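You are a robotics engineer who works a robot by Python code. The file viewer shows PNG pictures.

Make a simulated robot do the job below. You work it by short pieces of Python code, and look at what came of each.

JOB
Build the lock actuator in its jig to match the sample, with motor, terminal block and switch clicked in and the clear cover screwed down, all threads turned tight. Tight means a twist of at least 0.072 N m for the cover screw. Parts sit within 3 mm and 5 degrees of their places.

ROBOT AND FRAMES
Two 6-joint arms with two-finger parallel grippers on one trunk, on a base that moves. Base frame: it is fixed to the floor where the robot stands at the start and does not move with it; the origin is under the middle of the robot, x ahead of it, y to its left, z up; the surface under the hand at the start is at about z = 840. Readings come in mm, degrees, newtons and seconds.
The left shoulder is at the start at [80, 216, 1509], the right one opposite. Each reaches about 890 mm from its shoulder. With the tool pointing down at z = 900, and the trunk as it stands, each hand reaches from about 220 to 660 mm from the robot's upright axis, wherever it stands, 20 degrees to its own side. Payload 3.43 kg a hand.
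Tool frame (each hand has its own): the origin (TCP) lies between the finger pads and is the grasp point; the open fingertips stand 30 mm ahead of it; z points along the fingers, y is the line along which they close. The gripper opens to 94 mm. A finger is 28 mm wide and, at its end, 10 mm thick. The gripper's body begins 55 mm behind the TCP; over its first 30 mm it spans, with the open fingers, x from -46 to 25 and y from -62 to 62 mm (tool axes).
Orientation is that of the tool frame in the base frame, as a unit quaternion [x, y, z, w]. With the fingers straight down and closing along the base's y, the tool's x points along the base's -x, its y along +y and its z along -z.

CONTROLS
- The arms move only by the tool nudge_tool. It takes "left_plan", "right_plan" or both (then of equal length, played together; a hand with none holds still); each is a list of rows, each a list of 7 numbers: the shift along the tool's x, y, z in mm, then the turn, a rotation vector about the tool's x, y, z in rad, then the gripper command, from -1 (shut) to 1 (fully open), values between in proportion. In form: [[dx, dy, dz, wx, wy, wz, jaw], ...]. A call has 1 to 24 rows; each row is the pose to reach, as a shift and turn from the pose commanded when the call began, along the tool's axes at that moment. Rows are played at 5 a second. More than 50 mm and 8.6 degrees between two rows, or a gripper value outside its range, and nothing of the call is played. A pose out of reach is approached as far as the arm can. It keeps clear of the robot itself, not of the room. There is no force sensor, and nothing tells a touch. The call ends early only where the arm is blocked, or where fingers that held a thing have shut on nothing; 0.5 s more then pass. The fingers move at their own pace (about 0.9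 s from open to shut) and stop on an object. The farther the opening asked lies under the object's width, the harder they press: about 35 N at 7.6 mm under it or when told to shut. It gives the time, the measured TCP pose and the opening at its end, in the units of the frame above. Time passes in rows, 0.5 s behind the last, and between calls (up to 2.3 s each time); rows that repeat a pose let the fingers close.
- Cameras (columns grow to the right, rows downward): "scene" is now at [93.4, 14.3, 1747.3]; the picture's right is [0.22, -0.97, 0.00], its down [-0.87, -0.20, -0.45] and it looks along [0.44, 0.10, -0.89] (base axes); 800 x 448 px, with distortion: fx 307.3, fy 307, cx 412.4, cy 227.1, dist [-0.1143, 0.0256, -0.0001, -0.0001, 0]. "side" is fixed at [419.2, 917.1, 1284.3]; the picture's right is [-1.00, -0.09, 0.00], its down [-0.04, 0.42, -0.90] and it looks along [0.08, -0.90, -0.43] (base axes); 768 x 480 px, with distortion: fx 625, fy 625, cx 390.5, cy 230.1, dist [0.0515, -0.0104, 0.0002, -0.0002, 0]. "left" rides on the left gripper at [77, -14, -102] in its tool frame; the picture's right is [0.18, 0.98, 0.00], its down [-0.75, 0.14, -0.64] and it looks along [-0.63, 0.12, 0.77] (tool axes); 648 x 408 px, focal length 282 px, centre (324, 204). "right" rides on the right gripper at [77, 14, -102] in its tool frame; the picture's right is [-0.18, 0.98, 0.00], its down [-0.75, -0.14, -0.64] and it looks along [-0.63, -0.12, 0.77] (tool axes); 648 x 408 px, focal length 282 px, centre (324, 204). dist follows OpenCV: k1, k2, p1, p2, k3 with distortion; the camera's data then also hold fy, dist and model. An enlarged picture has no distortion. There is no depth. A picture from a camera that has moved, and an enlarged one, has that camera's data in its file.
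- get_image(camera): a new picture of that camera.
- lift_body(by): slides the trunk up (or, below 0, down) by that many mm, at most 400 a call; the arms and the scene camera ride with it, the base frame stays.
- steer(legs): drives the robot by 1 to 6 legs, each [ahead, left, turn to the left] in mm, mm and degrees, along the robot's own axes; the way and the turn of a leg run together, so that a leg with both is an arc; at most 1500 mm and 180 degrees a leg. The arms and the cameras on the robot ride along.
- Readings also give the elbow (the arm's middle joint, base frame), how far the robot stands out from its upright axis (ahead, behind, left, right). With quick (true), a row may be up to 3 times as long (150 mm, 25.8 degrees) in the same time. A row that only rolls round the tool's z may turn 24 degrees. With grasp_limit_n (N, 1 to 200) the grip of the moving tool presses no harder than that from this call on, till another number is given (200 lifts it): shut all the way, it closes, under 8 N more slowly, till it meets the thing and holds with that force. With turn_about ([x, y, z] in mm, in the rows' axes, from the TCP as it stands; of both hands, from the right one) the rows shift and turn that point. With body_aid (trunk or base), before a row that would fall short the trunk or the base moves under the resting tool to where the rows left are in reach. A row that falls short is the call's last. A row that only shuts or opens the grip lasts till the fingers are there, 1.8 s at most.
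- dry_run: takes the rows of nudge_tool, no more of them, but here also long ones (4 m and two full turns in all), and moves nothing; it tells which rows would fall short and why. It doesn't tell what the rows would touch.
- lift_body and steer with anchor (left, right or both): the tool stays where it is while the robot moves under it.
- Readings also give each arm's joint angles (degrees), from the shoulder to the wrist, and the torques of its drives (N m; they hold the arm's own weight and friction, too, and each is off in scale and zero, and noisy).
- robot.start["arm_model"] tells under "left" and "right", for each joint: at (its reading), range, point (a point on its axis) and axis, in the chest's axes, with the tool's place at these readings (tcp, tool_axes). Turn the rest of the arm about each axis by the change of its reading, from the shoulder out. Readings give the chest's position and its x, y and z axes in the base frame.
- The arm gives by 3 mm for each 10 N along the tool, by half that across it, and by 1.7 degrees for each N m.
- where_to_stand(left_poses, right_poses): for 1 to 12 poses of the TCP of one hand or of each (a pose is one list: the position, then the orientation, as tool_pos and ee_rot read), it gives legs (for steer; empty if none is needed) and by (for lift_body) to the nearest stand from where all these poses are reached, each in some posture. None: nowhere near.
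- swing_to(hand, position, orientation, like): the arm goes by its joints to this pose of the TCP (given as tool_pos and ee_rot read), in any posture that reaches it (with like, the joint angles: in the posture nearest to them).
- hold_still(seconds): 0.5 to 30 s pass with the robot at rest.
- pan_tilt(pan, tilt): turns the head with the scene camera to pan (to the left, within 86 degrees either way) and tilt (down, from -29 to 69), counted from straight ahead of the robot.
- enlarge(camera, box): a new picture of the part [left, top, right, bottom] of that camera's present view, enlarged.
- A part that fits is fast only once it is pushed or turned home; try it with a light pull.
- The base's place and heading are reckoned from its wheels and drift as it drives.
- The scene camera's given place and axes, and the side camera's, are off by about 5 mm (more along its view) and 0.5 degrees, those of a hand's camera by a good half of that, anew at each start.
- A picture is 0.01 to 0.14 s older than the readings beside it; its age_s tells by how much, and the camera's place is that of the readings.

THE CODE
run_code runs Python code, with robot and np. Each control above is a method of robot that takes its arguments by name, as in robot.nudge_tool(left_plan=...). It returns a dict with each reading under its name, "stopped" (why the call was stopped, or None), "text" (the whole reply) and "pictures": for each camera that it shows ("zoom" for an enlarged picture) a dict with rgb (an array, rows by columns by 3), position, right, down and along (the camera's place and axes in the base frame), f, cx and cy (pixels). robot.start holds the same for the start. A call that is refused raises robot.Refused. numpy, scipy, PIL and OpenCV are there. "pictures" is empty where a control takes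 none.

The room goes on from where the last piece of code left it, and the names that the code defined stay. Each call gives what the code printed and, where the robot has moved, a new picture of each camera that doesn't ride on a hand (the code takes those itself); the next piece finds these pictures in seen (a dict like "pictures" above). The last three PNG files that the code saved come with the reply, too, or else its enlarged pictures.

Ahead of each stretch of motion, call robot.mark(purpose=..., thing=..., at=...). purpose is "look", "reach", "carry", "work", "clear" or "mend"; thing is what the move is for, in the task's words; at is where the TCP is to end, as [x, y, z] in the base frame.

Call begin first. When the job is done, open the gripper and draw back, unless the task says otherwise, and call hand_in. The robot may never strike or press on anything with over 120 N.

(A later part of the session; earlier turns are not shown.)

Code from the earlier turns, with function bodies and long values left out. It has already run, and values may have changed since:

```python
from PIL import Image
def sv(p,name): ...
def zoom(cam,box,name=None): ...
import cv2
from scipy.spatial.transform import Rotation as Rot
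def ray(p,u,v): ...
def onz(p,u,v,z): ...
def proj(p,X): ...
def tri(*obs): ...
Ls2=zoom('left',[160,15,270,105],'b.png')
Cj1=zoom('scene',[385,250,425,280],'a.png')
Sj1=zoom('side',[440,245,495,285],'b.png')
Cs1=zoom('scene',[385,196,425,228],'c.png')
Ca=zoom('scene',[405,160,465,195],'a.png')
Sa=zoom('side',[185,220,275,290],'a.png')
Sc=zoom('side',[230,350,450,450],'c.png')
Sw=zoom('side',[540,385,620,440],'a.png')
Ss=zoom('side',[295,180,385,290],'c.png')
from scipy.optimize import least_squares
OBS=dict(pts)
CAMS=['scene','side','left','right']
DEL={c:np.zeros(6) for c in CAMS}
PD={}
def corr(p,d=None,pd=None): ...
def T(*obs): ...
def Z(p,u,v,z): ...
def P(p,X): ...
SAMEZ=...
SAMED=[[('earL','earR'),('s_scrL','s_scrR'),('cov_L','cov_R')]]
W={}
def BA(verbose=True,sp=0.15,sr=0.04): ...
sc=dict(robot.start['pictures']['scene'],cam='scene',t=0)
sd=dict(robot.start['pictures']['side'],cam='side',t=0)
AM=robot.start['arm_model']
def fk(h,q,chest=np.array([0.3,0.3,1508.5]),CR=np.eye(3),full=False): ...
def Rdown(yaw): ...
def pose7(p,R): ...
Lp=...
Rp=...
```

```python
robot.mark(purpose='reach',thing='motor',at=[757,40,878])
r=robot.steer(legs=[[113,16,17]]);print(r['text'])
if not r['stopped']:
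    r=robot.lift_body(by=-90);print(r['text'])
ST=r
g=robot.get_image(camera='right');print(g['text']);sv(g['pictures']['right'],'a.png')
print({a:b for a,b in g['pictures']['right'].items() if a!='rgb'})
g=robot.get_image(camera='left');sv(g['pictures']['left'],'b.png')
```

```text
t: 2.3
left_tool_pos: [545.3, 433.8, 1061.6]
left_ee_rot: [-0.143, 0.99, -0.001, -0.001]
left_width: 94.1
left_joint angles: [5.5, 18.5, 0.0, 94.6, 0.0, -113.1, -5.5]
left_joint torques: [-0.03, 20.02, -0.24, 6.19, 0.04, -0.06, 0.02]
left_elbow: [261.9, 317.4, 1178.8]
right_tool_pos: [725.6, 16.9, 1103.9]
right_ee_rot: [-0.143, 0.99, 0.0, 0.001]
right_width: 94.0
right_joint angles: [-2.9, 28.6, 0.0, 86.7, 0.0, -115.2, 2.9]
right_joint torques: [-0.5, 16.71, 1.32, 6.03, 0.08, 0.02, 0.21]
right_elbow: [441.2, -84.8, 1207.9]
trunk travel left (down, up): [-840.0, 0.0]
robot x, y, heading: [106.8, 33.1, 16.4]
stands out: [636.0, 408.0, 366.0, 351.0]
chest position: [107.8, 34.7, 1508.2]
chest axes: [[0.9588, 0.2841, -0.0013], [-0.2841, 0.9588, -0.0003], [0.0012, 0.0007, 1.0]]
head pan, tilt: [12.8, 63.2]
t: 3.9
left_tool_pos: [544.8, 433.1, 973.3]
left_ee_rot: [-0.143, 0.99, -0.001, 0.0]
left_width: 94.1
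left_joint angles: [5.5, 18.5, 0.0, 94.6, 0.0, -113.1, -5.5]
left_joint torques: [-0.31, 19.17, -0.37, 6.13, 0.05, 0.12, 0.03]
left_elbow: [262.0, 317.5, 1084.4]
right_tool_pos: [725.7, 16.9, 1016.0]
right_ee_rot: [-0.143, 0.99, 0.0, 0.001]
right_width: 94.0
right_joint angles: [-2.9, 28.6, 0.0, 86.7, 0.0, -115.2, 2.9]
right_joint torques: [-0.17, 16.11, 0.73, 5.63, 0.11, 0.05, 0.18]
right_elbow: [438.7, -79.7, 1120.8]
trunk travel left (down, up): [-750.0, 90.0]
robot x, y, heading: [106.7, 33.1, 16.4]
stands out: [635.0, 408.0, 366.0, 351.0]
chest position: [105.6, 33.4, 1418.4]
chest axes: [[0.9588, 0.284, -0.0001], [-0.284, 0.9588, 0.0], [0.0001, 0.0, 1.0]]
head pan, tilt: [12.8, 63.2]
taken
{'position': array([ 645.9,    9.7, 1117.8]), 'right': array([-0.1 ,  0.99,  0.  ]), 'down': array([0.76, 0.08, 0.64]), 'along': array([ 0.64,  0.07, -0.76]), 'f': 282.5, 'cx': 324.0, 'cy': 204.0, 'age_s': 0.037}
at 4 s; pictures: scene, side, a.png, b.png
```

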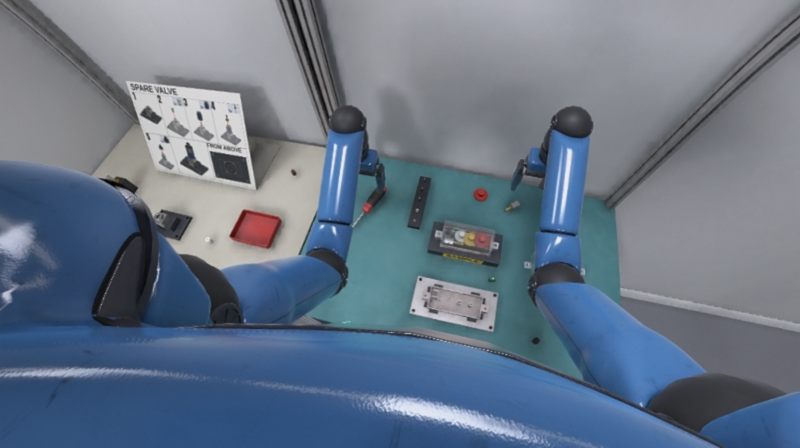

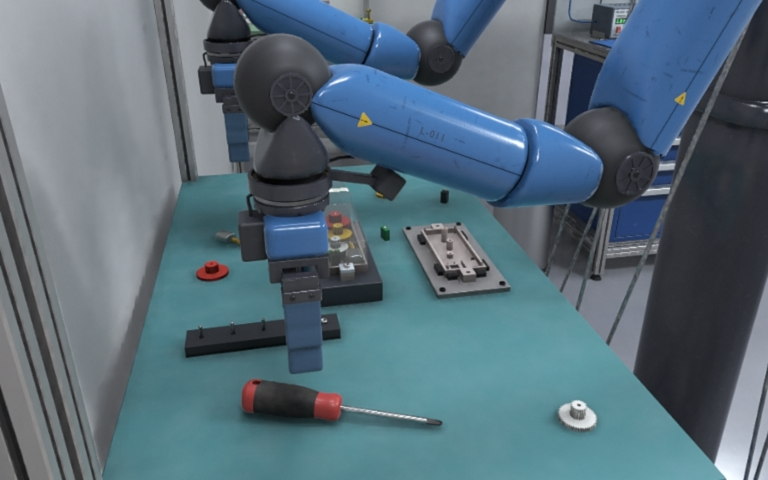

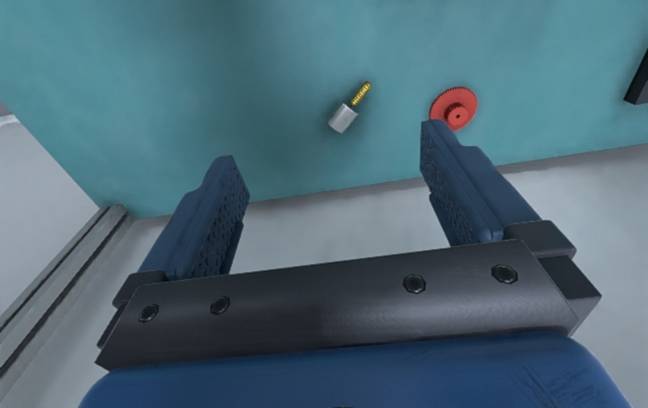

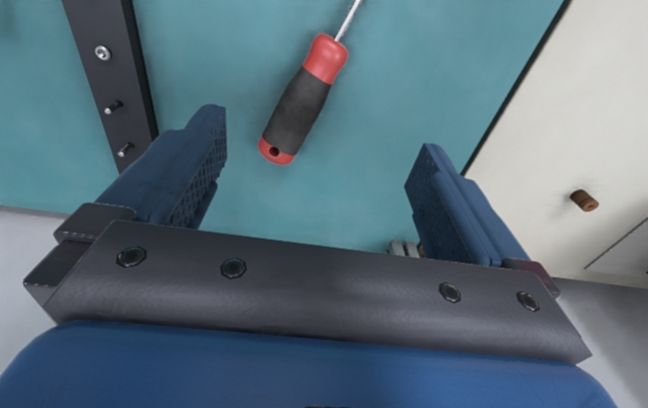

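```python
TT=1
PICS=[]
def zoom(cam,box,name=None):
    r=robot.enlarge(camera=cam,box=[float(b) for b in box])
    p=r['pictures']['zoom'];p['cam']=cam;p['t']=TT
    if name: sv(p,name)
    return p
def img(cam,name=None):
    p=robot.get_image(camera=cam)['pictures'][cam];p['cam']=cam;p['t']=TT
    if name: sv(p,name)
    return p
def camintool(r,p,h):
    R=Rot.from_quat(r[h+'_ee_rot']).as_matrix()
    return R.T@(p['position']-np.array(r[h+'_tool_pos'])),Rot.from_matrix(R.T@np.stack([p['right'],p['down'],p['along']],1)).as_rotvec(degrees=True)
for h in ('left','right'):
    p=img(h);print(h,p['position'],camintool(ST,p,h),camintool(robot.start,robot.start['pictures'][h],h))
print(img('scene')['position'],img('side')['position'],img('side')['along'])
Rm=zoom('right',[315,70,490,145],'a.png')
Lh1=zoom('left',[50,35,200,170],'b.png')
Cj=zoom('scene',[405,270,505,335],'c.png')
print(Rm['position'])
```

```text
left [ 475.   397.5 1074.9] (array([  77.05,  -14.59, -101.55]), array([-33.32, -27.44,  75.93])) (array([  76.7 ,  -15.6 , -101.05]), array([-33.1 , -27.53,  75.95]))
right [ 645.9    9.7 1117.8] (array([  78.37,   15.65, -101.96]), array([-29.07, -34.86,  95.89])) (array([  78.5 ,   14.  , -102.46]), array([-28.97, -34.98,  96.12]))
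[ 191.3   72.4 1657.5] [ 419.2  917.1 1284.3] [ 0.08 -0.9  -0.43]
[ 645.9    9.7 1117.8]
at 4 s; pictures: a.png, b.png, c.png
```

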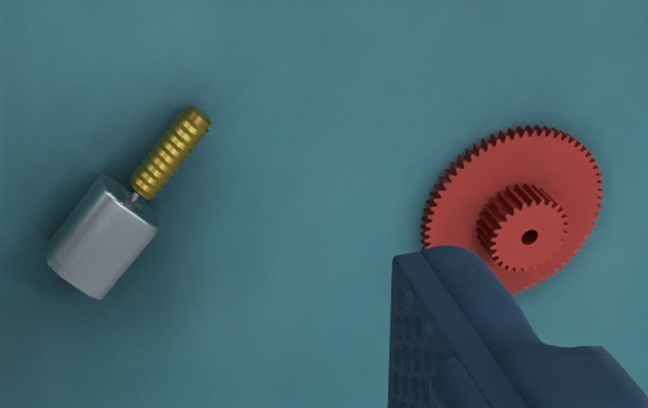

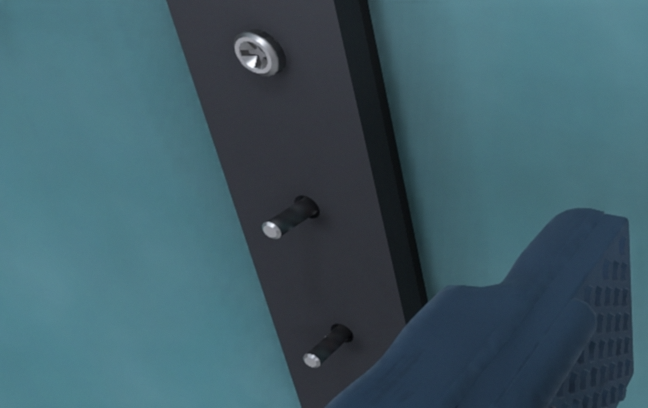

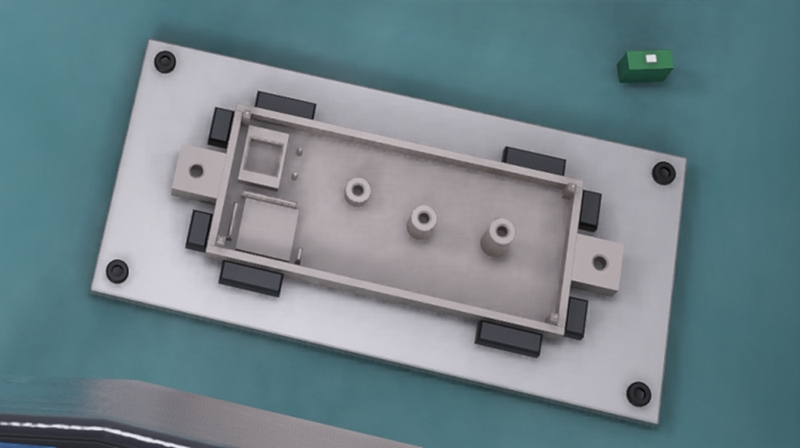

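```python
Ch1=zoom('scene',[380,172,460,232],'a.png')
Ca1=zoom('scene',[468,182,528,217],'b.png')
Cs2=zoom('scene',[420,215,510,270],'c.png')
```

```text
at 4 s; pictures: a.png, b.png, c.png
```

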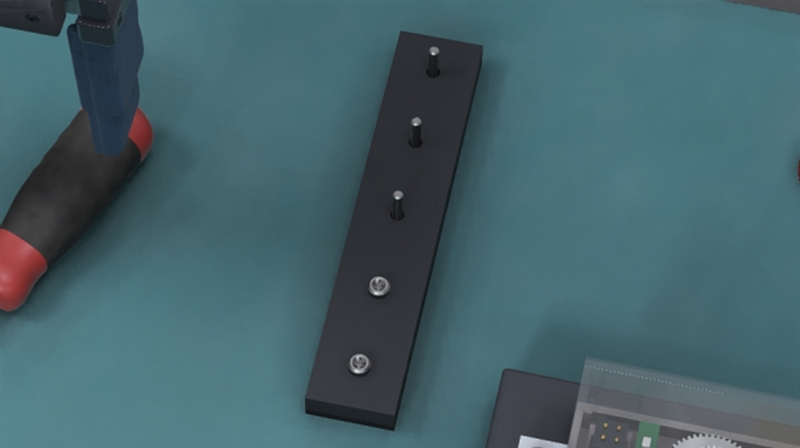

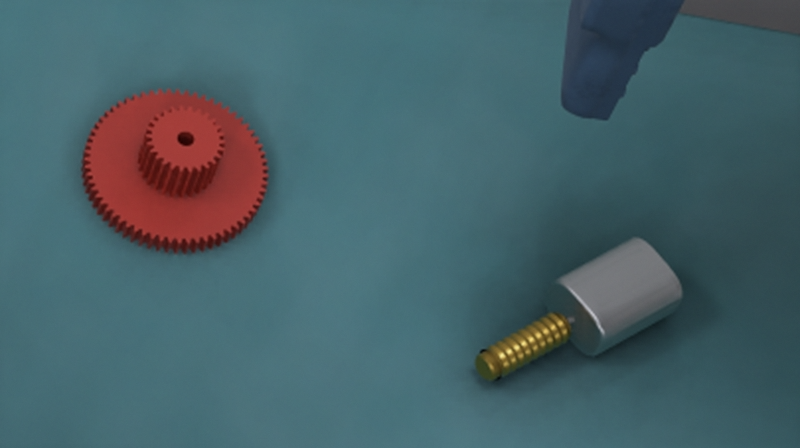

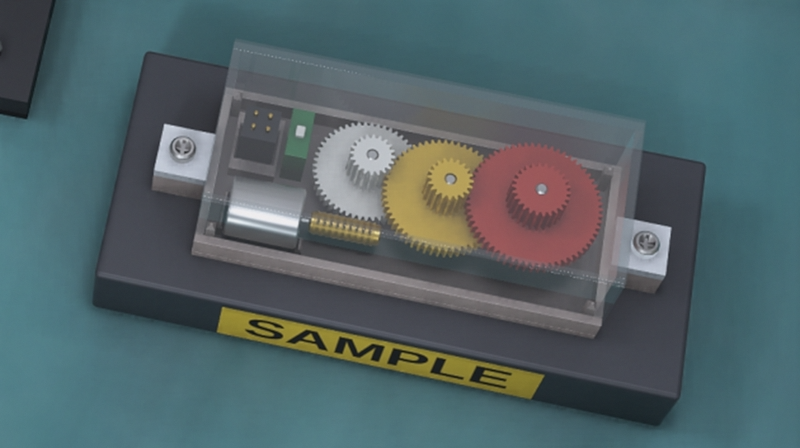

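```python
def add(p,**kw):
    for k,(u,v) in kw.items(): OBS.setdefault(k,[]).append((p,u,v))
add(Cj,boss1=(358,189),boss2=(424,218),boss3=(502,231),earL=(196,171),earR=(600,263),bolt_FL=(165,61),bolt_NL=(117.5,271),bolt_FR=(664,172.5),bolt_NR=(639.5,393.5),sw_btn=(651.5,58))
add(Rm,red_top=(530,237))
add(Lh1,h_scrB=(252.5,56),h_pin1=(270.5,230.5),h_pin2=(311,361))
add(Ch1,h_scrA=(359.5,362.5),h_scrB=(379,284),h_pin1=(398,194.5),h_pin2=(416,121),h_pin3=(434,50.5))
add(Ca1,red_top=(185.5,138.5),worm_tip=(485,366))
add(Cs2,s_scrL=(183,146),s_scrR=(648,241),s_w=(373,154.5),s_y=(451,179),s_r=(541.5,189))
EP=np.zeros(3)
def corr(p,d=None,pd=None,ep=None):
    if d is None: d=DEL[p['cam']]
    if pd is None: pd=PD.get((p['cam'],p['t']),np.zeros(6))
    if ep is None: ep=EP
    if 'R' not in p:
        U,_,Vt=np.linalg.svd(np.stack([p['right'],p['down'],p['along']],1));p['R']=U@Vt
    R=p['R']
    R2=cv2.Rodrigues(np.radians(pd[3:]))[0]@R@cv2.Rodrigues(np.radians(d[3:]))[0]
    pos=p['position']+R@d[:3]+pd[:3]
    if p['t']==0 or p['cam']=='side':
        E=cv2.Rodrigues(np.radians([0,0,ep[2]]))[0];pos=E@pos+[ep[0],ep[1],0];R2=E@R2
    q=dict(p);q.pop('R');q['position']=pos;q['right'],q['down'],q['along']=R2.T
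    return q
EXTRA=[]
def BA(verbose=True,sp=0.45,sr=0.1):
    global EP
    names=[k for k in OBS if len(OBS[k])>=2]
    keys=sorted({(p['cam'],p['t']) for k in names for p,_,_ in OBS[k] if p['cam']!='side'})
    x0=np.concatenate([DEL[c] for c in CAMS]+[PD.get(k,np.zeros(6)) for k in keys]+[EP]+[W[k] if k in W else T(*OBS[k])[0] for k in names])
    n0=27+6*len(keys)
    groups={}
    for i,k in enumerate(names):
        for p,u,v in OBS[k]: groups.setdefault(id(p),(p,[],[]));groups[id(p)][1].append(i);groups[id(p)][2].append((u,v))
    def f(x,det=False):
        D={c:x[6*i:6*i+6] for i,c in enumerate(CAMS)}
        pd={k:x[24+6*i:30+6*i] for i,k in enumerate(keys)};ep=x[n0-3:n0]
        X=x[n0:].reshape(-1,3);Wd=dict(zip(names,X));r=[ep/[4,4,.4]];info=[]
        for p,idx,uv in groups.values():
            q=corr(p,D[p['cam']],pd.get((p['cam'],p['t']),np.zeros(6)),ep)
            e=(np.atleast_2d(proj(q,X[idx]))-np.array(uv))
            r.append(e.ravel()/0.8)
            if det: info+=[(names[i],p['cam'],p['t'],ee) for i,ee in zip(idx,e)]
        if det: return info
        for c in CAMS:
            s=np.array([3,3,5,.35,.35,.35])*(1 if c in('scene','side') else .55);r.append(D[c]/s)
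        for k in keys: r.append(pd[k]/np.array([sp]*3+[sr]*3))
        for g in SAMEZ:
            z=np.array([Wd[k][2] for k in g if k in Wd]);r.append((z-z.mean())/.1)
        for g in SAMED:
            z=np.array([np.linalg.norm(Wd[a]-Wd[b]) for a,b in g if a in Wd and b in Wd]);r.append((z-z.mean())/.15)
        for e in EXTRA: r.append(np.atleast_1d(e(Wd,D)))
        return np.concatenate(r)
    s=least_squares(f,x0,loss='soft_l1',f_scale=2.,max_nfev=25)
    x=s.x
    for i,c in enumerate(CAMS): DEL[c]=x[6*i:6*i+6]
    for i,k in enumerate(keys): PD[k]=x[24+6*i:30+6*i]
    EP=x[n0-3:n0]
    W.update(dict(zip(names,x[n0:].reshape(-1,3))))
    print('cost',round(s.cost,1),{c:DEL[c] for c in CAMS},'EP',EP)
    for n,c,t,e in f(x,True):
        if np.linalg.norm(e)>2.2: print('  res',n,c,t,e)
    if verbose:
        for k in names: print(k,W[k])
BA()
print(np.linalg.norm(W['earL']-W['earR']),PD)
```

```text
cost 21.2 {'scene': array([-1.68,  1.25,  2.71, -0.35, -0.36,  0.17]), 'side': array([ 3.62, -1.25, -0.65,  0.15,  0.26, -0.01]), 'left': array([-0.15,  2.66,  4.58, -0.17,  0.17, -0.04]), 'right': array([-0.8 , -1.08, -1.34,  0.06,  0.02,  0.05])} EP [-0.29  1.04 -0.33]
boss1 [397.84  87.02 863.58]
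boss2 [398.18  60.2  871.8 ]
boss3 [406.32  32.47 878.65]
earL [373.19 145.26 864.65]
earR [417.59  -5.97 864.6 ]
bolt_FL [408.47 178.27 855.19]
bolt_NL [326.14 154.25 855.18]
bolt_FR [464.76 -14.86 855.2 ]
bolt_NR [382.56 -38.94 855.21]
red_top [738.36 145.66 861.68]
worm_tip [720.12  57.84 852.14]
yel_top [ 515.09 -181.15  863.11]
sw_btn [501.52   8.32 865.44]
term_top [ 406.32 -153.88  869.15]
s_scrL [536.04 192.73 894.75]
s_scrR [580.68  41.48 894.76]
s_w [560.59 134.17 903.59]
s_y [560.98 107.21 911.51]
s_r [569.04  79.71 917.69]
h_scrA [552.96 277.15 862.53]
h_scrB [587.41 287.69 862.53]
h_pin1 [621.53 297.96 874.04]
h_pin2 [655.89 308.31 874.01]
h_pin3 [690.22 318.66 874.02]
cov_L [591.   -63.27 848.03]
cov_R [ 648.95 -209.87  848.02]
157.61454550042356 {('left', 0): array([ 0.17,  0.02,  0.07,  0.03, -0.06,  0.01]), ('right', 0): array([-0.04,  0.01,  0.03,  0.03, -0.  , -0.01]), ('scene', 0): array([-0.07, -0.01, -0.02, -0.  , -0.01, -0.03]), ('left', 1): array([ 0.01,  0.  , -0.04, -0.  ,  0.02,  0.03]), ('right', 1): array([-0.04, -0.07, -0.05, -0.02,  0.01, -0.  ]), ('scene', 1): array([ 0.03,  0.05, -0.01,  0.01,  0.04,  0.03])}
at 4 s; pictures: none, as the robot has not moved
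```

```python
def frame(a,b):
    O=(a+b)/2;u=b-a;u[2]=0;u/=np.linalg.norm(u);v=np.cross([0,0,1],u);return O,np.stack([u,v,[0,0,1]],1)
def upd():
    global HO,HR,SO,SR,HYAW
    HO,HR=frame(W['earL'],W['earR']);SO,SR=frame(W['s_scrL'],W['s_scrR']);HYAW=np.degrees(np.arctan2(HR[1,1],HR[0,1]))
upd();print(HO,HYAW,SO,np.degrees(np.arctan2(SR[1,1],SR[0,1])))
def toH(X): return HR.T@(np.array(X)-HO)
def frH(*x): return HO+HR@np.array(x,float)
def toS(X): return SR.T@(np.array(X)-SO)
for k in ('boss1','boss2','boss3','bolt_FL','bolt_NR'): print(k,toH(W[k]))
for k in ('s_w','s_y','s_r'): print(k,toS(W[k]))
for k,o in dict(pegF=[(Cj,299.5,150),(Cj1,402,177),(Sj1,147,210)],pegN=[(Cj,294.5,175),(Cj1,404.5,219),(Sj1,226,202)],
  pkFR=[(Cj1,376,157),(Sj1,121,234)],pkNR=[(Cj1,381,250),(Sj1,297,218)],wallFL=[(Cj1,275,132),(Sj1,118,308)],wallNL=[(Cj1,286,387),(Sj1,604,259)],
  ribR=[(Cj1,418,266),(Sj1,314,177)],ribL=[(Cj1,325,272),(Sj1,368,257)],postN=[(Cj1,306,356),(Sj1,554,197)],postF=[(Cj1,296,141),(Sj1,145,238)]).items():
    X,e=T(*o);print(k,toH(X),e)
for k,o in dict(btn=[(Cs1,357,180),(Ls2,309,301),(Ss,354,305)],tpin=[(Cs1,299.5,179),(Ls2,368.5,295),(Cs2,262.5,121)]).items():
    X,e=T(*o);print(k,toS(X),e)
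def rect(p,O,R,z,ur,vr,s=12,grid=5,name=None):
    us=np.arange(ur[0],ur[1],1/s);vs=np.arange(vr[1],vr[0],-1/s)
    U,V=np.meshgrid(us,vs);X=O+np.stack([U,V,np.full_like(U,z)],-1).reshape(-1,3)@R.T
    uv=P(p,X).reshape(len(vs),len(us),2).astype(np.float32)
    im=cv2.remap(p['rgb'],uv[...,0]-.5,uv[...,1]-.5,cv2.INTER_CUBIC)
    if grid:
        for a in range(int(np.ceil(ur[0]/grid))*grid,int(ur[1])+1,grid):
            for b in range(int(np.ceil(vr[0]/grid))*grid,int(vr[1])+1,grid):
                cv2.drawMarker(im,(int(round((a-ur[0])*s)),int(round((vr[1]-b)*s))),(255,0,255),cv2.MARKER_CROSS,5,1)
            cv2.putText(im,str(a),(int((a-ur[0])*s)-10,10),0,.35,(255,255,0))
        for b in range(int(np.ceil(vr[0]/grid))*grid,int(vr[1])+1,grid): cv2.putText(im,str(b),(0,int((vr[1]-b)*s)+3),0,.35,(255,255,0))
    if name: Image.fromarray(im).save(name)
    return im
Cj2=zoom('scene',[420,278,462,312])
rect(Cj2,HO,HR,-8,(-90,-15),(-32,32),name='a.png')
rect(Ls2,SO,SR,-4,(-90,-15),(-32,32),name='b.png')
Ss2=zoom('side',[315,232,375,282],'c.png')
```

```text
[395.39  69.65 864.63] 16.36076076323254 [558.36 117.11 894.76] 16.444319187399323
boss1 [-15.98   7.24  -1.04]
boss2 [9.85 0.01 7.18]
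boss3 [38.75  0.02 14.02]
bolt_FL [-100.54   43.15   -9.44]
bolt_NR [100.57 -42.9   -9.41]
s_w [-15.74   6.97   8.84]
s_y [10.23 -0.29 16.75]
s_r [38.89 -0.34 22.94]
pegF [-40.78  18.01  -2.98] [0.29, 0.17, 0.13]
pegN [-40.8    8.01  -2.98] [0.42, 0.19, 0.25]
pkFR [-46.24  23.09  -2.75] [0.09, 0.09]
pkNR [-46.31   1.11  -2.91] [0.05, 0.05]
wallFL [-68.55  29.9   -0.17] [0.11, 0.11]
wallNL [-68.69 -29.7   -0.06] [0.16, 0.16]
ribR [-38.28  -3.52  -1.98] [0.06, 0.06]
ribL [-59.05  -3.54  -1.96] [0.12, 0.12]
postN [-63.74 -24.88   6.12] [0.23, 0.23]
postF [-63.63  25.27   5.93] [0.28, 0.28]
btn [-40.77  12.88   3.83] [0.19, 0.25, 0.11]
tpin [-54.18  11.67   8.07] [0.15, 0.18, 0.23]
at 4 s; pictures: a.png, b.png, c.png
```

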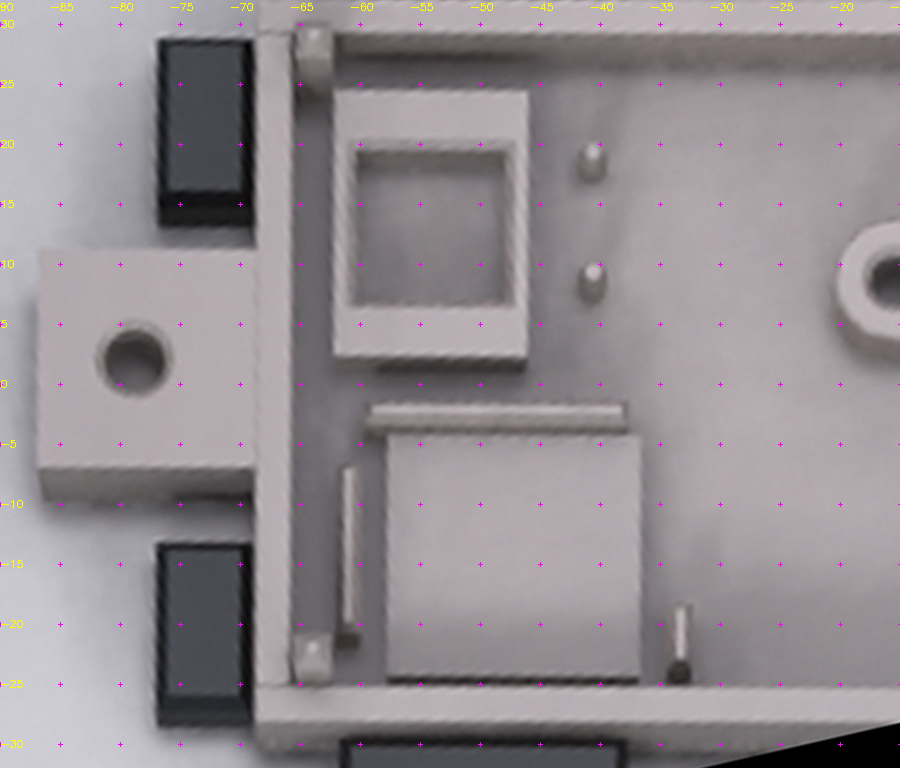

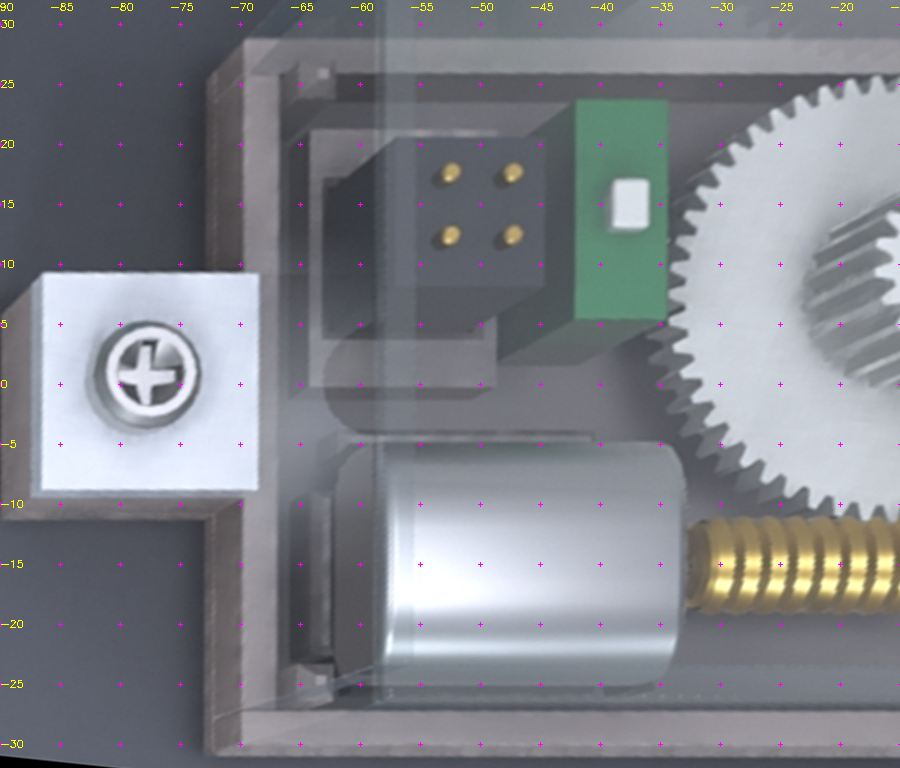

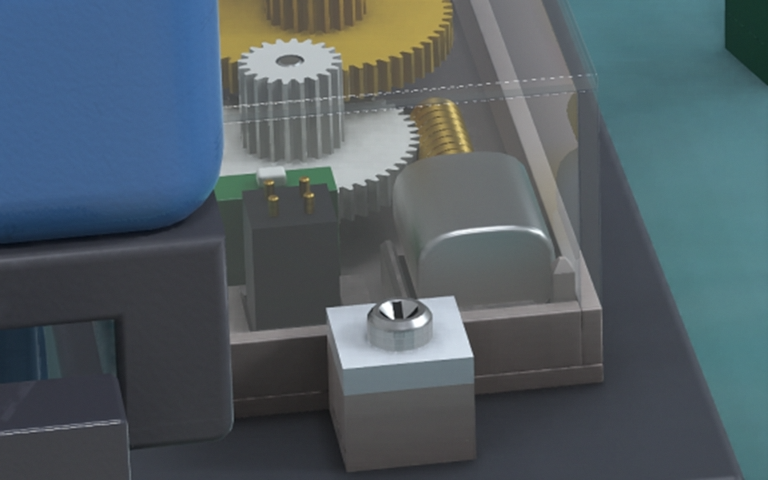

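```python
root,e=T((Rm,132.5,200),(Ca1,573,319.5),(Ca,537.5,223.5));print(root,e,W['worm_tip'])
MO,MR=frame(root,W['worm_tip']);MO=root.copy();print(np.degrees(np.arctan2(MR[1,0],MR[0,0])))
a=rect(Rm,MO,MR,0,(-35,32),(-18,18));b=rect(Ca1,MO,MR,0,(-35,32),(-18,18))
Image.fromarray(np.vstack([a,b])).save('a.png')
def draw(p,polys,name=None,col=(255,0,255),sc=1,im=None):
    if im is None:
        im=p['rgb'].copy()
        if sc!=1: im=cv2.resize(im,None,fx=sc,fy=sc,interpolation=cv2.INTER_CUBIC)
    for X in polys:
        uv=np.atleast_2d(P(p,X))*sc-.5
        if len(uv)==1: cv2.drawMarker(im,tuple(int(round(x)) for x in uv[0]),col,cv2.MARKER_CROSS,9,1)
        else: cv2.polylines(im,[np.round(uv*16).astype(np.int32)],False,col,1,cv2.LINE_AA,4)
    if name: Image.fromarray(im).save(name)
    return im
def se(u,w,h,n=3.5):
    t=np.linspace(0,2*np.pi,60);return np.stack([np.full_like(t,u),w/2*np.sign(np.cos(t))*abs(np.cos(t))**(2/n),h/2*np.sign(np.sin(t))*abs(np.sin(t))**(2/n)],1)
def motor(O,R): return [O+se(u,20,15.5)@R.T for u in (0,-25)]+[O+se(u,7.5,7.5,2)@R.T for u in (3,26)]
draw(Sa,motor(MO,MR),'b.png');draw(Rm,motor(MO,MR),'c.png',sc=1.5)
X,e=T((Cj1,426,275),(Sj1,329,195));print('pad',toH(X),e,[toH(Z(Sj1,477,181,HO[2]+z)) for z in(-7,-6,-5)])
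```

```text
[742.71  44.68 852.32] [0.3, 0.38, 0.12] [720.12  57.84 852.14]
149.7788593479262
pad [-36.94  -5.35  -5.03] [0.74, 0.74] [array([-34.23, -25.96,  -7.  ]), array([-36.03, -25.29,  -6.  ]), array([-37.83, -24.61,  -5.  ])]
at 4 s; pictures: a.png, b.png, c.png
```

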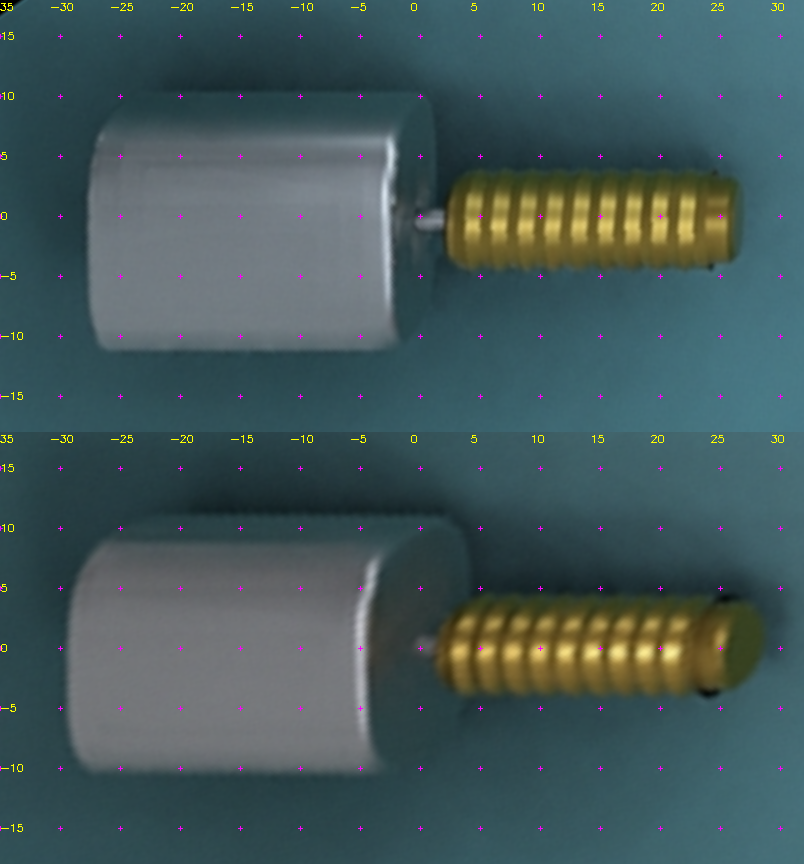

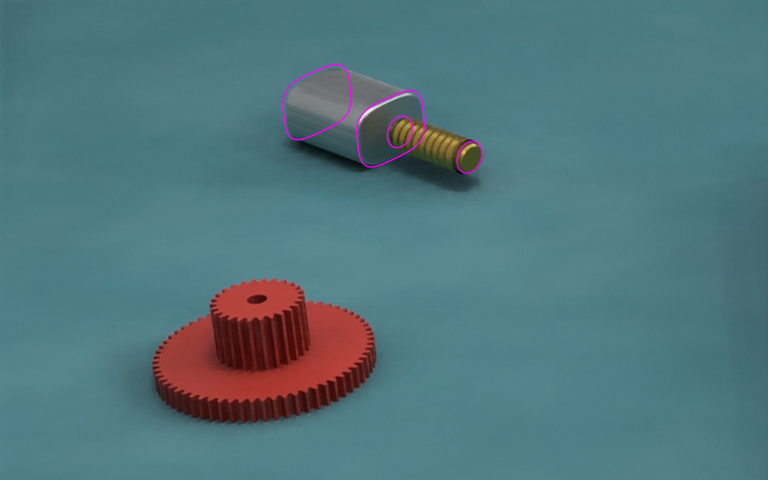

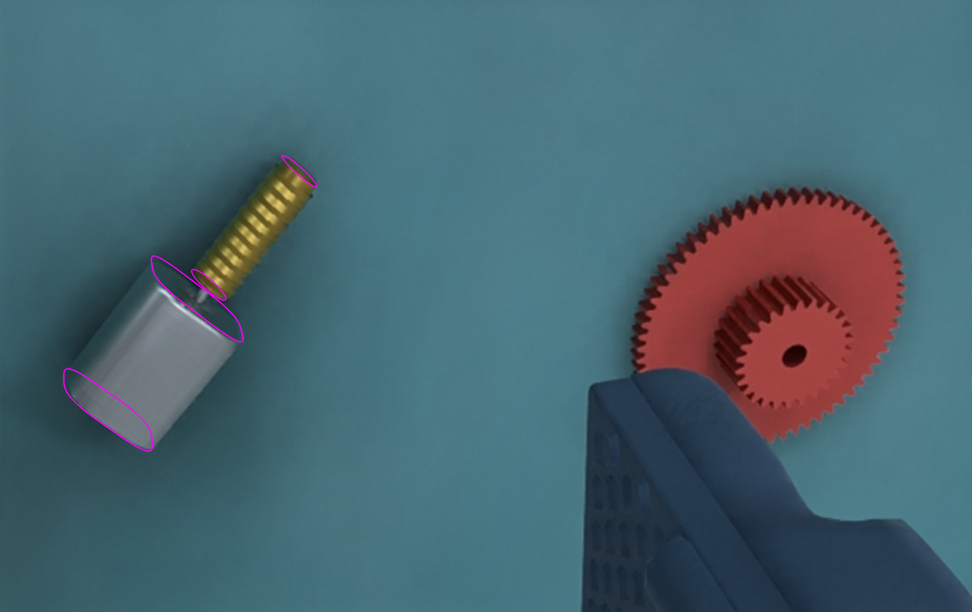

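```python
FT={}
FT['r94a']=zoom('right',[170,145,278,213]);FT['r94b']=zoom('right',[390,110,498,178])
FT['l94a']=zoom('left',[150,95,258,163]);FT['l94b']=zoom('left',[380,132,488,200])
Image.fromarray(np.vstack([np.hstack([FT['r94a']['rgb'],FT['r94b']['rgb']]),np.hstack([FT['l94a']['rgb'],FT['l94b']['rgb']])])).save('a.png')
from scipy.spatial.transform import Slerp
CH=np.array([106.7,33.5,1418.4]);CR=Rot.from_euler('z',16.5,degrees=True).as_matrix()
CMD={'left':[np.array([545.0,433.5,972.5]),Rdown(16.5)],'right':[np.array([725.5,17.5,1015.3]),CR@fk('right',AM['right']['at'])[1]]}
for h in CMD: CMD[h][1]=Rot.from_matrix(CMD[h][1]).as_matrix()
JAW={'left':94.,'right':94.}
LOG=[]
def ik(h,p,R,q0,chest=None):
    chest=CH if chest is None else chest
    idx=[0,1,3,4,5,6]
    def f(x):
        q=np.zeros(7);q[idx]=x;a,b=fk(h,q,chest,CR);return np.r_[a-p,200*Rot.from_matrix(b@R.T).as_rotvec()]
    s=least_squares(f,np.array(q0,float)[idx],method='lm');q=np.zeros(7);q[idx]=s.x
    rg=np.array(AM[h]['range']);m=np.minimum(q-rg[:,0],rg[:,1]-q)[idx].min()
    return q,np.linalg.norm(s.fun),m
def path(h,wps,v=35,w=7.5,blend=25,n=None,ease=True):
    """wps: list of (pos,R,jaw_mm); None keeps. Returns absolute rows, corners rounded."""
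    Ps=[CMD[h][0]];Rs=[CMD[h][1]];Js=[JAW[h]]
    for p,R,j in wps:
        Ps.append(Ps[-1] if p is None else np.array(p,float));Rs.append(Rs[-1] if R is None else R);Js.append(Js[-1] if j is None else j)
    Ps=np.array(Ps);RR=Rot.from_matrix(np.array(Rs))
    d=np.maximum(np.maximum(np.linalg.norm(np.diff(Ps,axis=0),axis=1)/v,np.degrees((RR[1:]*RR[:-1].inv()).magnitude())/w),1e-3)
    s=np.r_[0,np.cumsum(d)];L=s[-1]
    N=max(1,int(np.ceil(L+(1.0 if ease and L>1 else 0)))) if n is None else n
    wt=np.ones(N)
    if ease and N>=3: wt[0]=wt[-1]=.5
    ss=np.cumsum(wt)/wt.sum()*L;ss[-1]=L;sl=Slerp(s,RR);out=[]
    for x in ss:
        b=min(blend/v,x,L-x);xs=np.clip(np.linspace(x-b,x+b,9),0,L)
        p=np.array([np.interp(xs,s,Ps[:,i]).mean() for i in range(3)])
        out.append((p,sl(xs).mean().as_matrix(),float(np.interp(x,s,Js))))
    return out
def rel(h,rows):
    p0,R0=CMD[h];out=[];prev=np.zeros(3)
    for p,R,j in rows:
        rv=Rot.from_matrix(R0.T@R).as_rotvec();a=np.linalg.norm(rv)
        if a>1e-6:
            alt=rv*(1-2*np.pi/a)
            if np.linalg.norm(alt-prev)<np.linalg.norm(rv-prev): rv=alt
        prev=rv
        out.append([float(x) for x in list(R0.T@(p-p0))+list(rv)]+[float(np.clip(j/47-1,-1,1))])
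    return out
def check(h,rows,show=False):
    q=np.array(ST[h+'_joint angles']);worst=(0,999)
    for i,(p,R,j) in enumerate(rows):
        q,e,m=ik(h,p,R,q);worst=(max(worst[0],e),min(worst[1],m))
        if show or e>.5 or m<0.3: print(i,p,q.round(1),round(e,1),round(m,1))
    return round(worst[0],2),round(worst[1],1),q.round(1)
def report(h,r):
    p=np.array(r[h+'_tool_pos']);R=Rot.from_quat(r[h+'_ee_rot']).as_matrix()
    dr=Rot.from_matrix(R@CMD[h][1].T).as_rotvec(degrees=True)
    LOG.append((h,TT,CMD[h][0].copy(),CMD[h][1].copy(),p,R,r[h+'_width'],np.array(r[h+'_joint angles']),np.array(r[h+'_joint torques'])))
    print(h,'t',r['t'],'TT',TT,'cmd',CMD[h][0],'err',p-CMD[h][0],'rot',dr,'w',r[h+'_width'],'q',r[h+'_joint angles'],'tau',r[h+'_joint torques'],'trunk',r['trunk travel left (down, up)'][1],'STOP '+str(r['stopped']) if r['stopped'] else '')
def play(plans,**kw):
    global ST,TT
    n=len(next(iter(plans.values())));k=int(np.ceil(n/24));sz=int(np.ceil(n/k))
    for i in range(0,n,sz):
        r=robot.nudge_tool(**{h+'_plan':rel(h,rows[i:i+sz]) for h,rows in plans.items()},**kw)
        ST=r;TT+=1
        for h,rows in plans.items():
            p,R,j=rows[i:i+sz][-1];CMD[h]=[p.copy(),R.copy()];JAW[h]=j;report(h,r)
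        if r['stopped']: print(r['text']);raise RuntimeError('stopped')
    return r
def go(h,wps,v=35,w=7.5,blend=25,n=None,**kw):
    rows=path(h,wps,v,w,blend,n);c=check(h,rows)
    if c[0]>.5 or c[1]<-0.3: raise RuntimeError('unreachable %s'%(c,))
    return play({h:rows},**kw)
def grip(h,j,**kw): return play({h:[(CMD[h][0],CMD[h][1],j)]},**kw)
UP=np.array([0,0,1.])
Gm=MO+MR@[-9.5,0,0];Gm[2]=844.7+6.3+30;yawm=149.8-180
rows=path('right',[(Gm+45*UP,Rdown(yawm),36),(Gm+16*UP,None,None)])
print(Gm,len(rows),check('right',rows));print(robot.dry_run(right_plan=rel('right',rows))['text'])
```

```text
[750.92  39.9  881.  ] 9 (np.float64(0.0), np.float64(1.1), array([ -4.1,  31.9,   0. ,  59.7,  -0. , -91.5,  50.8]))
every row is in reach
at 4 s; pictures: scene, side, a.png
```

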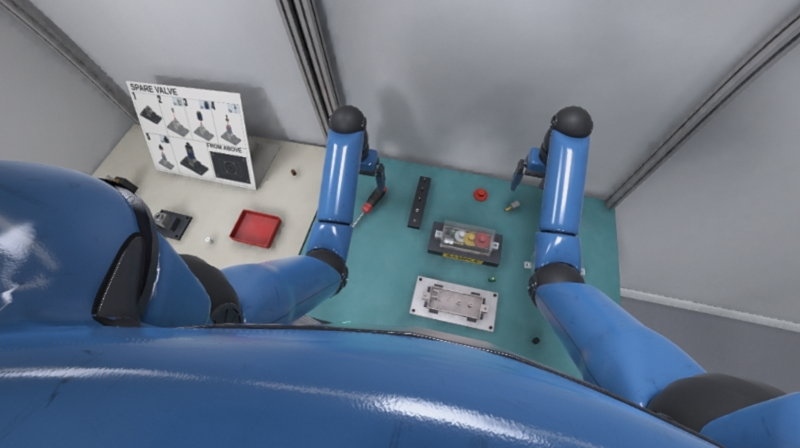

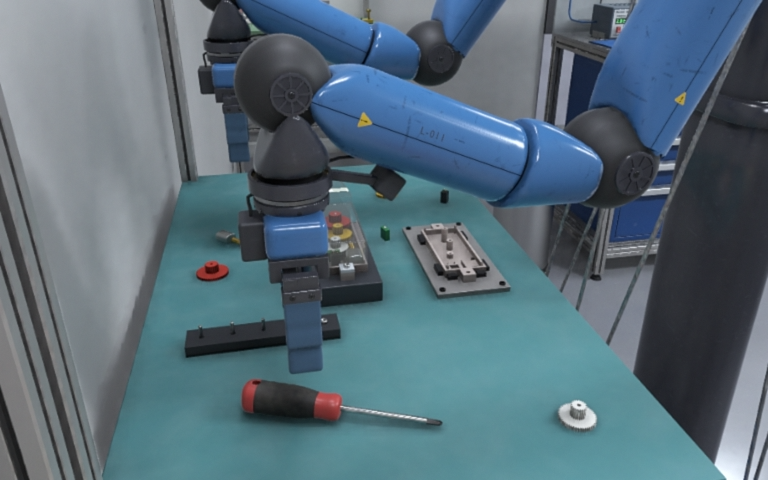

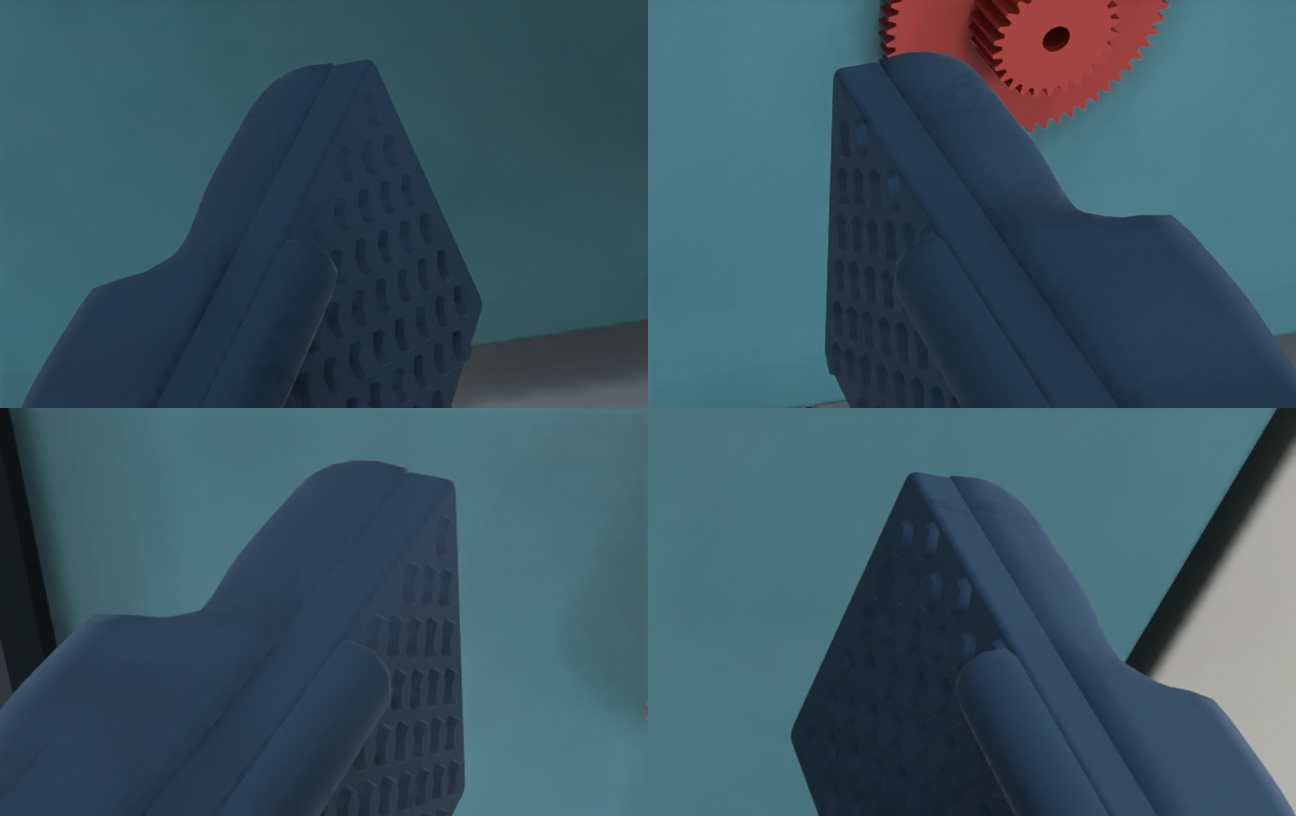

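```python
CT={'left':[],'right':[]}
for h in CT:
    CT[h].append(camintool(robot.start,robot.start['pictures'][h],h));CT[h].append(camintool(ST,img(h),h))
def toolcam(p,d=None):
    h=p['cam'];pos=np.mean([c[0] for c in CT[h]],0);R=Rot.from_rotvec(np.mean([c[1] for c in CT[h]],0),degrees=True).as_matrix()
    q=dict(p);q['position']=pos;q['R']=R;q['t']=-1
    return corr(q,d)
def ony(q,u,v,y):
    o,d=ray(q,u,v);return o+d*(y-o[1])/d[1]
for k,y,uv in [('r94a',-47,[(373,58),(483,305)]),('r94b',47,[(186,68),(177,360)]),('l94a',-47,[(455,72),(465,380)]),('l94b',47,[(264,62),(142,329)])]:
    print(k,[ony(toolcam(FT[k]),u,v,y) for u,v in uv])
robot.mark(purpose='reach',thing='motor',at=list(Gm))
r=play({'right':rows});print(r['pictures'].keys())
FT['r36']=zoom('right',[260,90,400,205],'a.png');CT['right'].append(camintool(ST,FT['r36'],'right'));print(CT['right'])
Sm=zoom('side',[185,185,285,255],'b.png')
```

```text
r94a [array([ 14.81, -47.  ,  28.37]), array([-13.09, -47.  ,  28.12])]
r94b [array([21.13, 47.  , 16.6 ]), array([-4.56, 47.  , 16.26])]
l94a [array([ 18.45, -47.  ,  21.15]), array([ -7.47, -47.  ,  21.06])]
l94b [array([15.97, 47.  , 26.89]), array([-11.68,  47.  ,  26.69])]
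right t 6.2 TT 2 cmd [750.92  39.9  897.  ] err [-2.52 -0.6   0.4 ] rot [-0.19  0.17  0.07] w 36.0 q [-4.4, 31.8, 0.0, 59.8, 0.0, -91.8, 51.0] tau [0.22, 17.02, 0.92, 6.42, 0.08, -0.01, 0.09] trunk 90.0 
dict_keys([])
[(array([  78.5 ,   14.  , -102.46]), array([-28.97, -34.98,  96.12])), (array([  78.37,   15.65, -101.96]), array([-29.07, -34.86,  95.89])), (array([  77.64,   15.83, -101.6 ]), array([-28.9 , -34.75,  96.13]))]
at 6 s; pictures: scene, side, a.png, b.png
```

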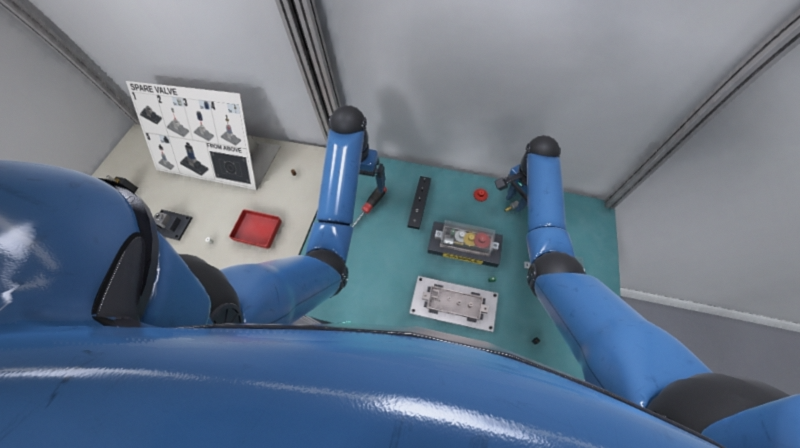

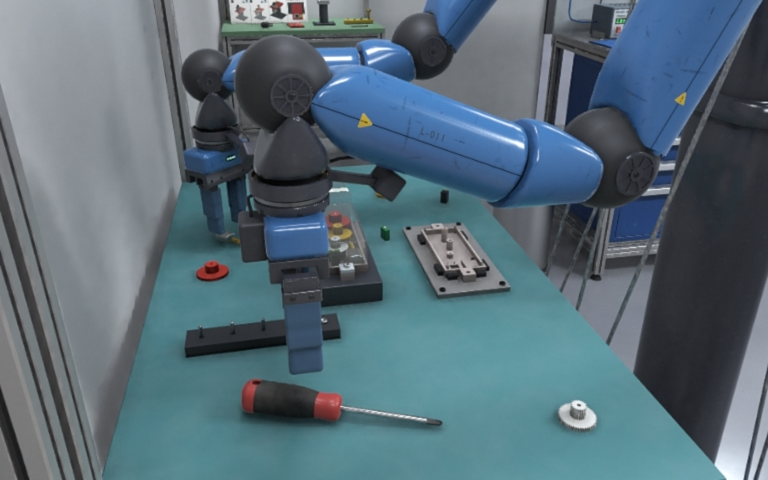

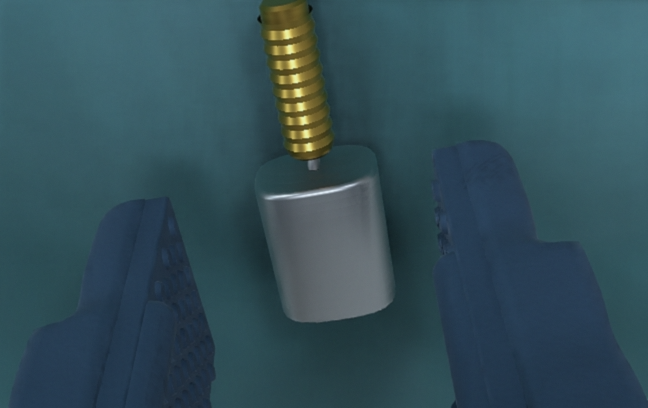

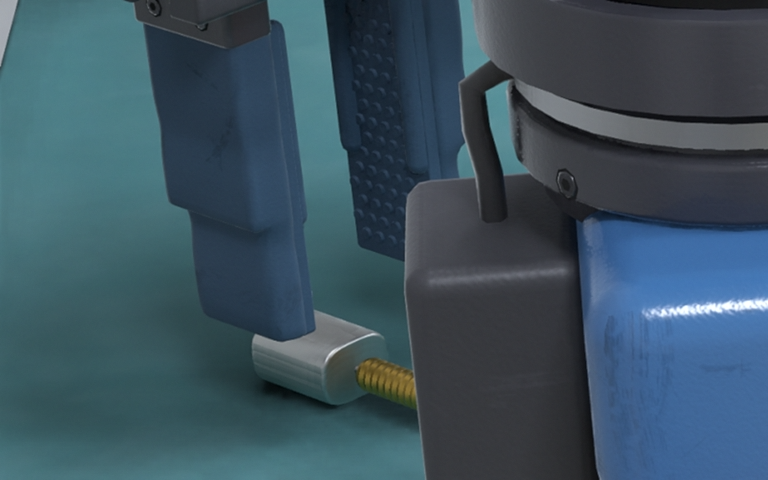

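```python
FO={'right':[(FT['r94a'],-1,94,1,373,58),(FT['r94a'],-1,94,-1,483,305),(FT['r94b'],1,94,1,186,68),(FT['r94b'],1,94,-1,177,360),(FT['r36'],-1,36,1,168,195),(FT['r36'],1,36,1,432.5,150)]}
def f(x):
    r=[]
    for p,s,w,e,u,v in FO['right']:
        X=x[:3]+Rot.from_rotvec([x[5],0,x[6]],degrees=True).apply([e*x[4],s*(w/2+x[3]),0])
        r+=list(proj(toolcam(p),X)-[u,v])
    return np.r_[r,x[5:7]/.3]
s=least_squares(f,[0,0,30,0,14,0,0]);print(s.x,s.fun)
add(FT['r36'],mroot=(313,169));add(Rm,mroot=(132.5,200));add(Ca1,mroot=(573,319.5))
print(Z(FT['r36'],313,169,root[2]),root)
def fing(p,R,w,z=30):
    return [p+np.array([[14,s*w/2,0],[14,s*w/2,z],[-14,s*w/2,z],[-14,s*(w/2+10),z],[14,s*(w/2+10),z],[14,s*w/2,z]])@R.T for s in(-1,1)]
def meas(h): return np.array(ST[h+'_tool_pos']),Rot.from_quat(ST[h+'_ee_rot']).as_matrix()
draw(Sm,fing(*meas('right'),36)+motor(MO,MR),'a.png')
draw(FT['r36'],fing(*meas('right'),36)+motor(MO,MR),'b.png')
Sl=zoom('side',[245,300,365,380]);draw(Sl,fing(*meas('left'),94),'c.png')
print(fk('right',ST['right_joint angles'],CH,CR)[0],meas('right')[0],meas('left')[0])
```

```text
[ 2.02  2.19 26.62  0.9  13.91  0.02 -0.1 ] [-1.21 -0.93  1.29  0.61  0.21  1.33 -0.11 -1.04  0.04  0.49 -0.15 -0.58
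  0.08 -0.33]
[743.99  45.83 852.32] [742.71  44.68 852.32]
[749.02  42.08 897.07] [748.4  39.3 897.4] [544.3 433.9 972.5]
at 6 s; pictures: a.png, b.png, c.png
```

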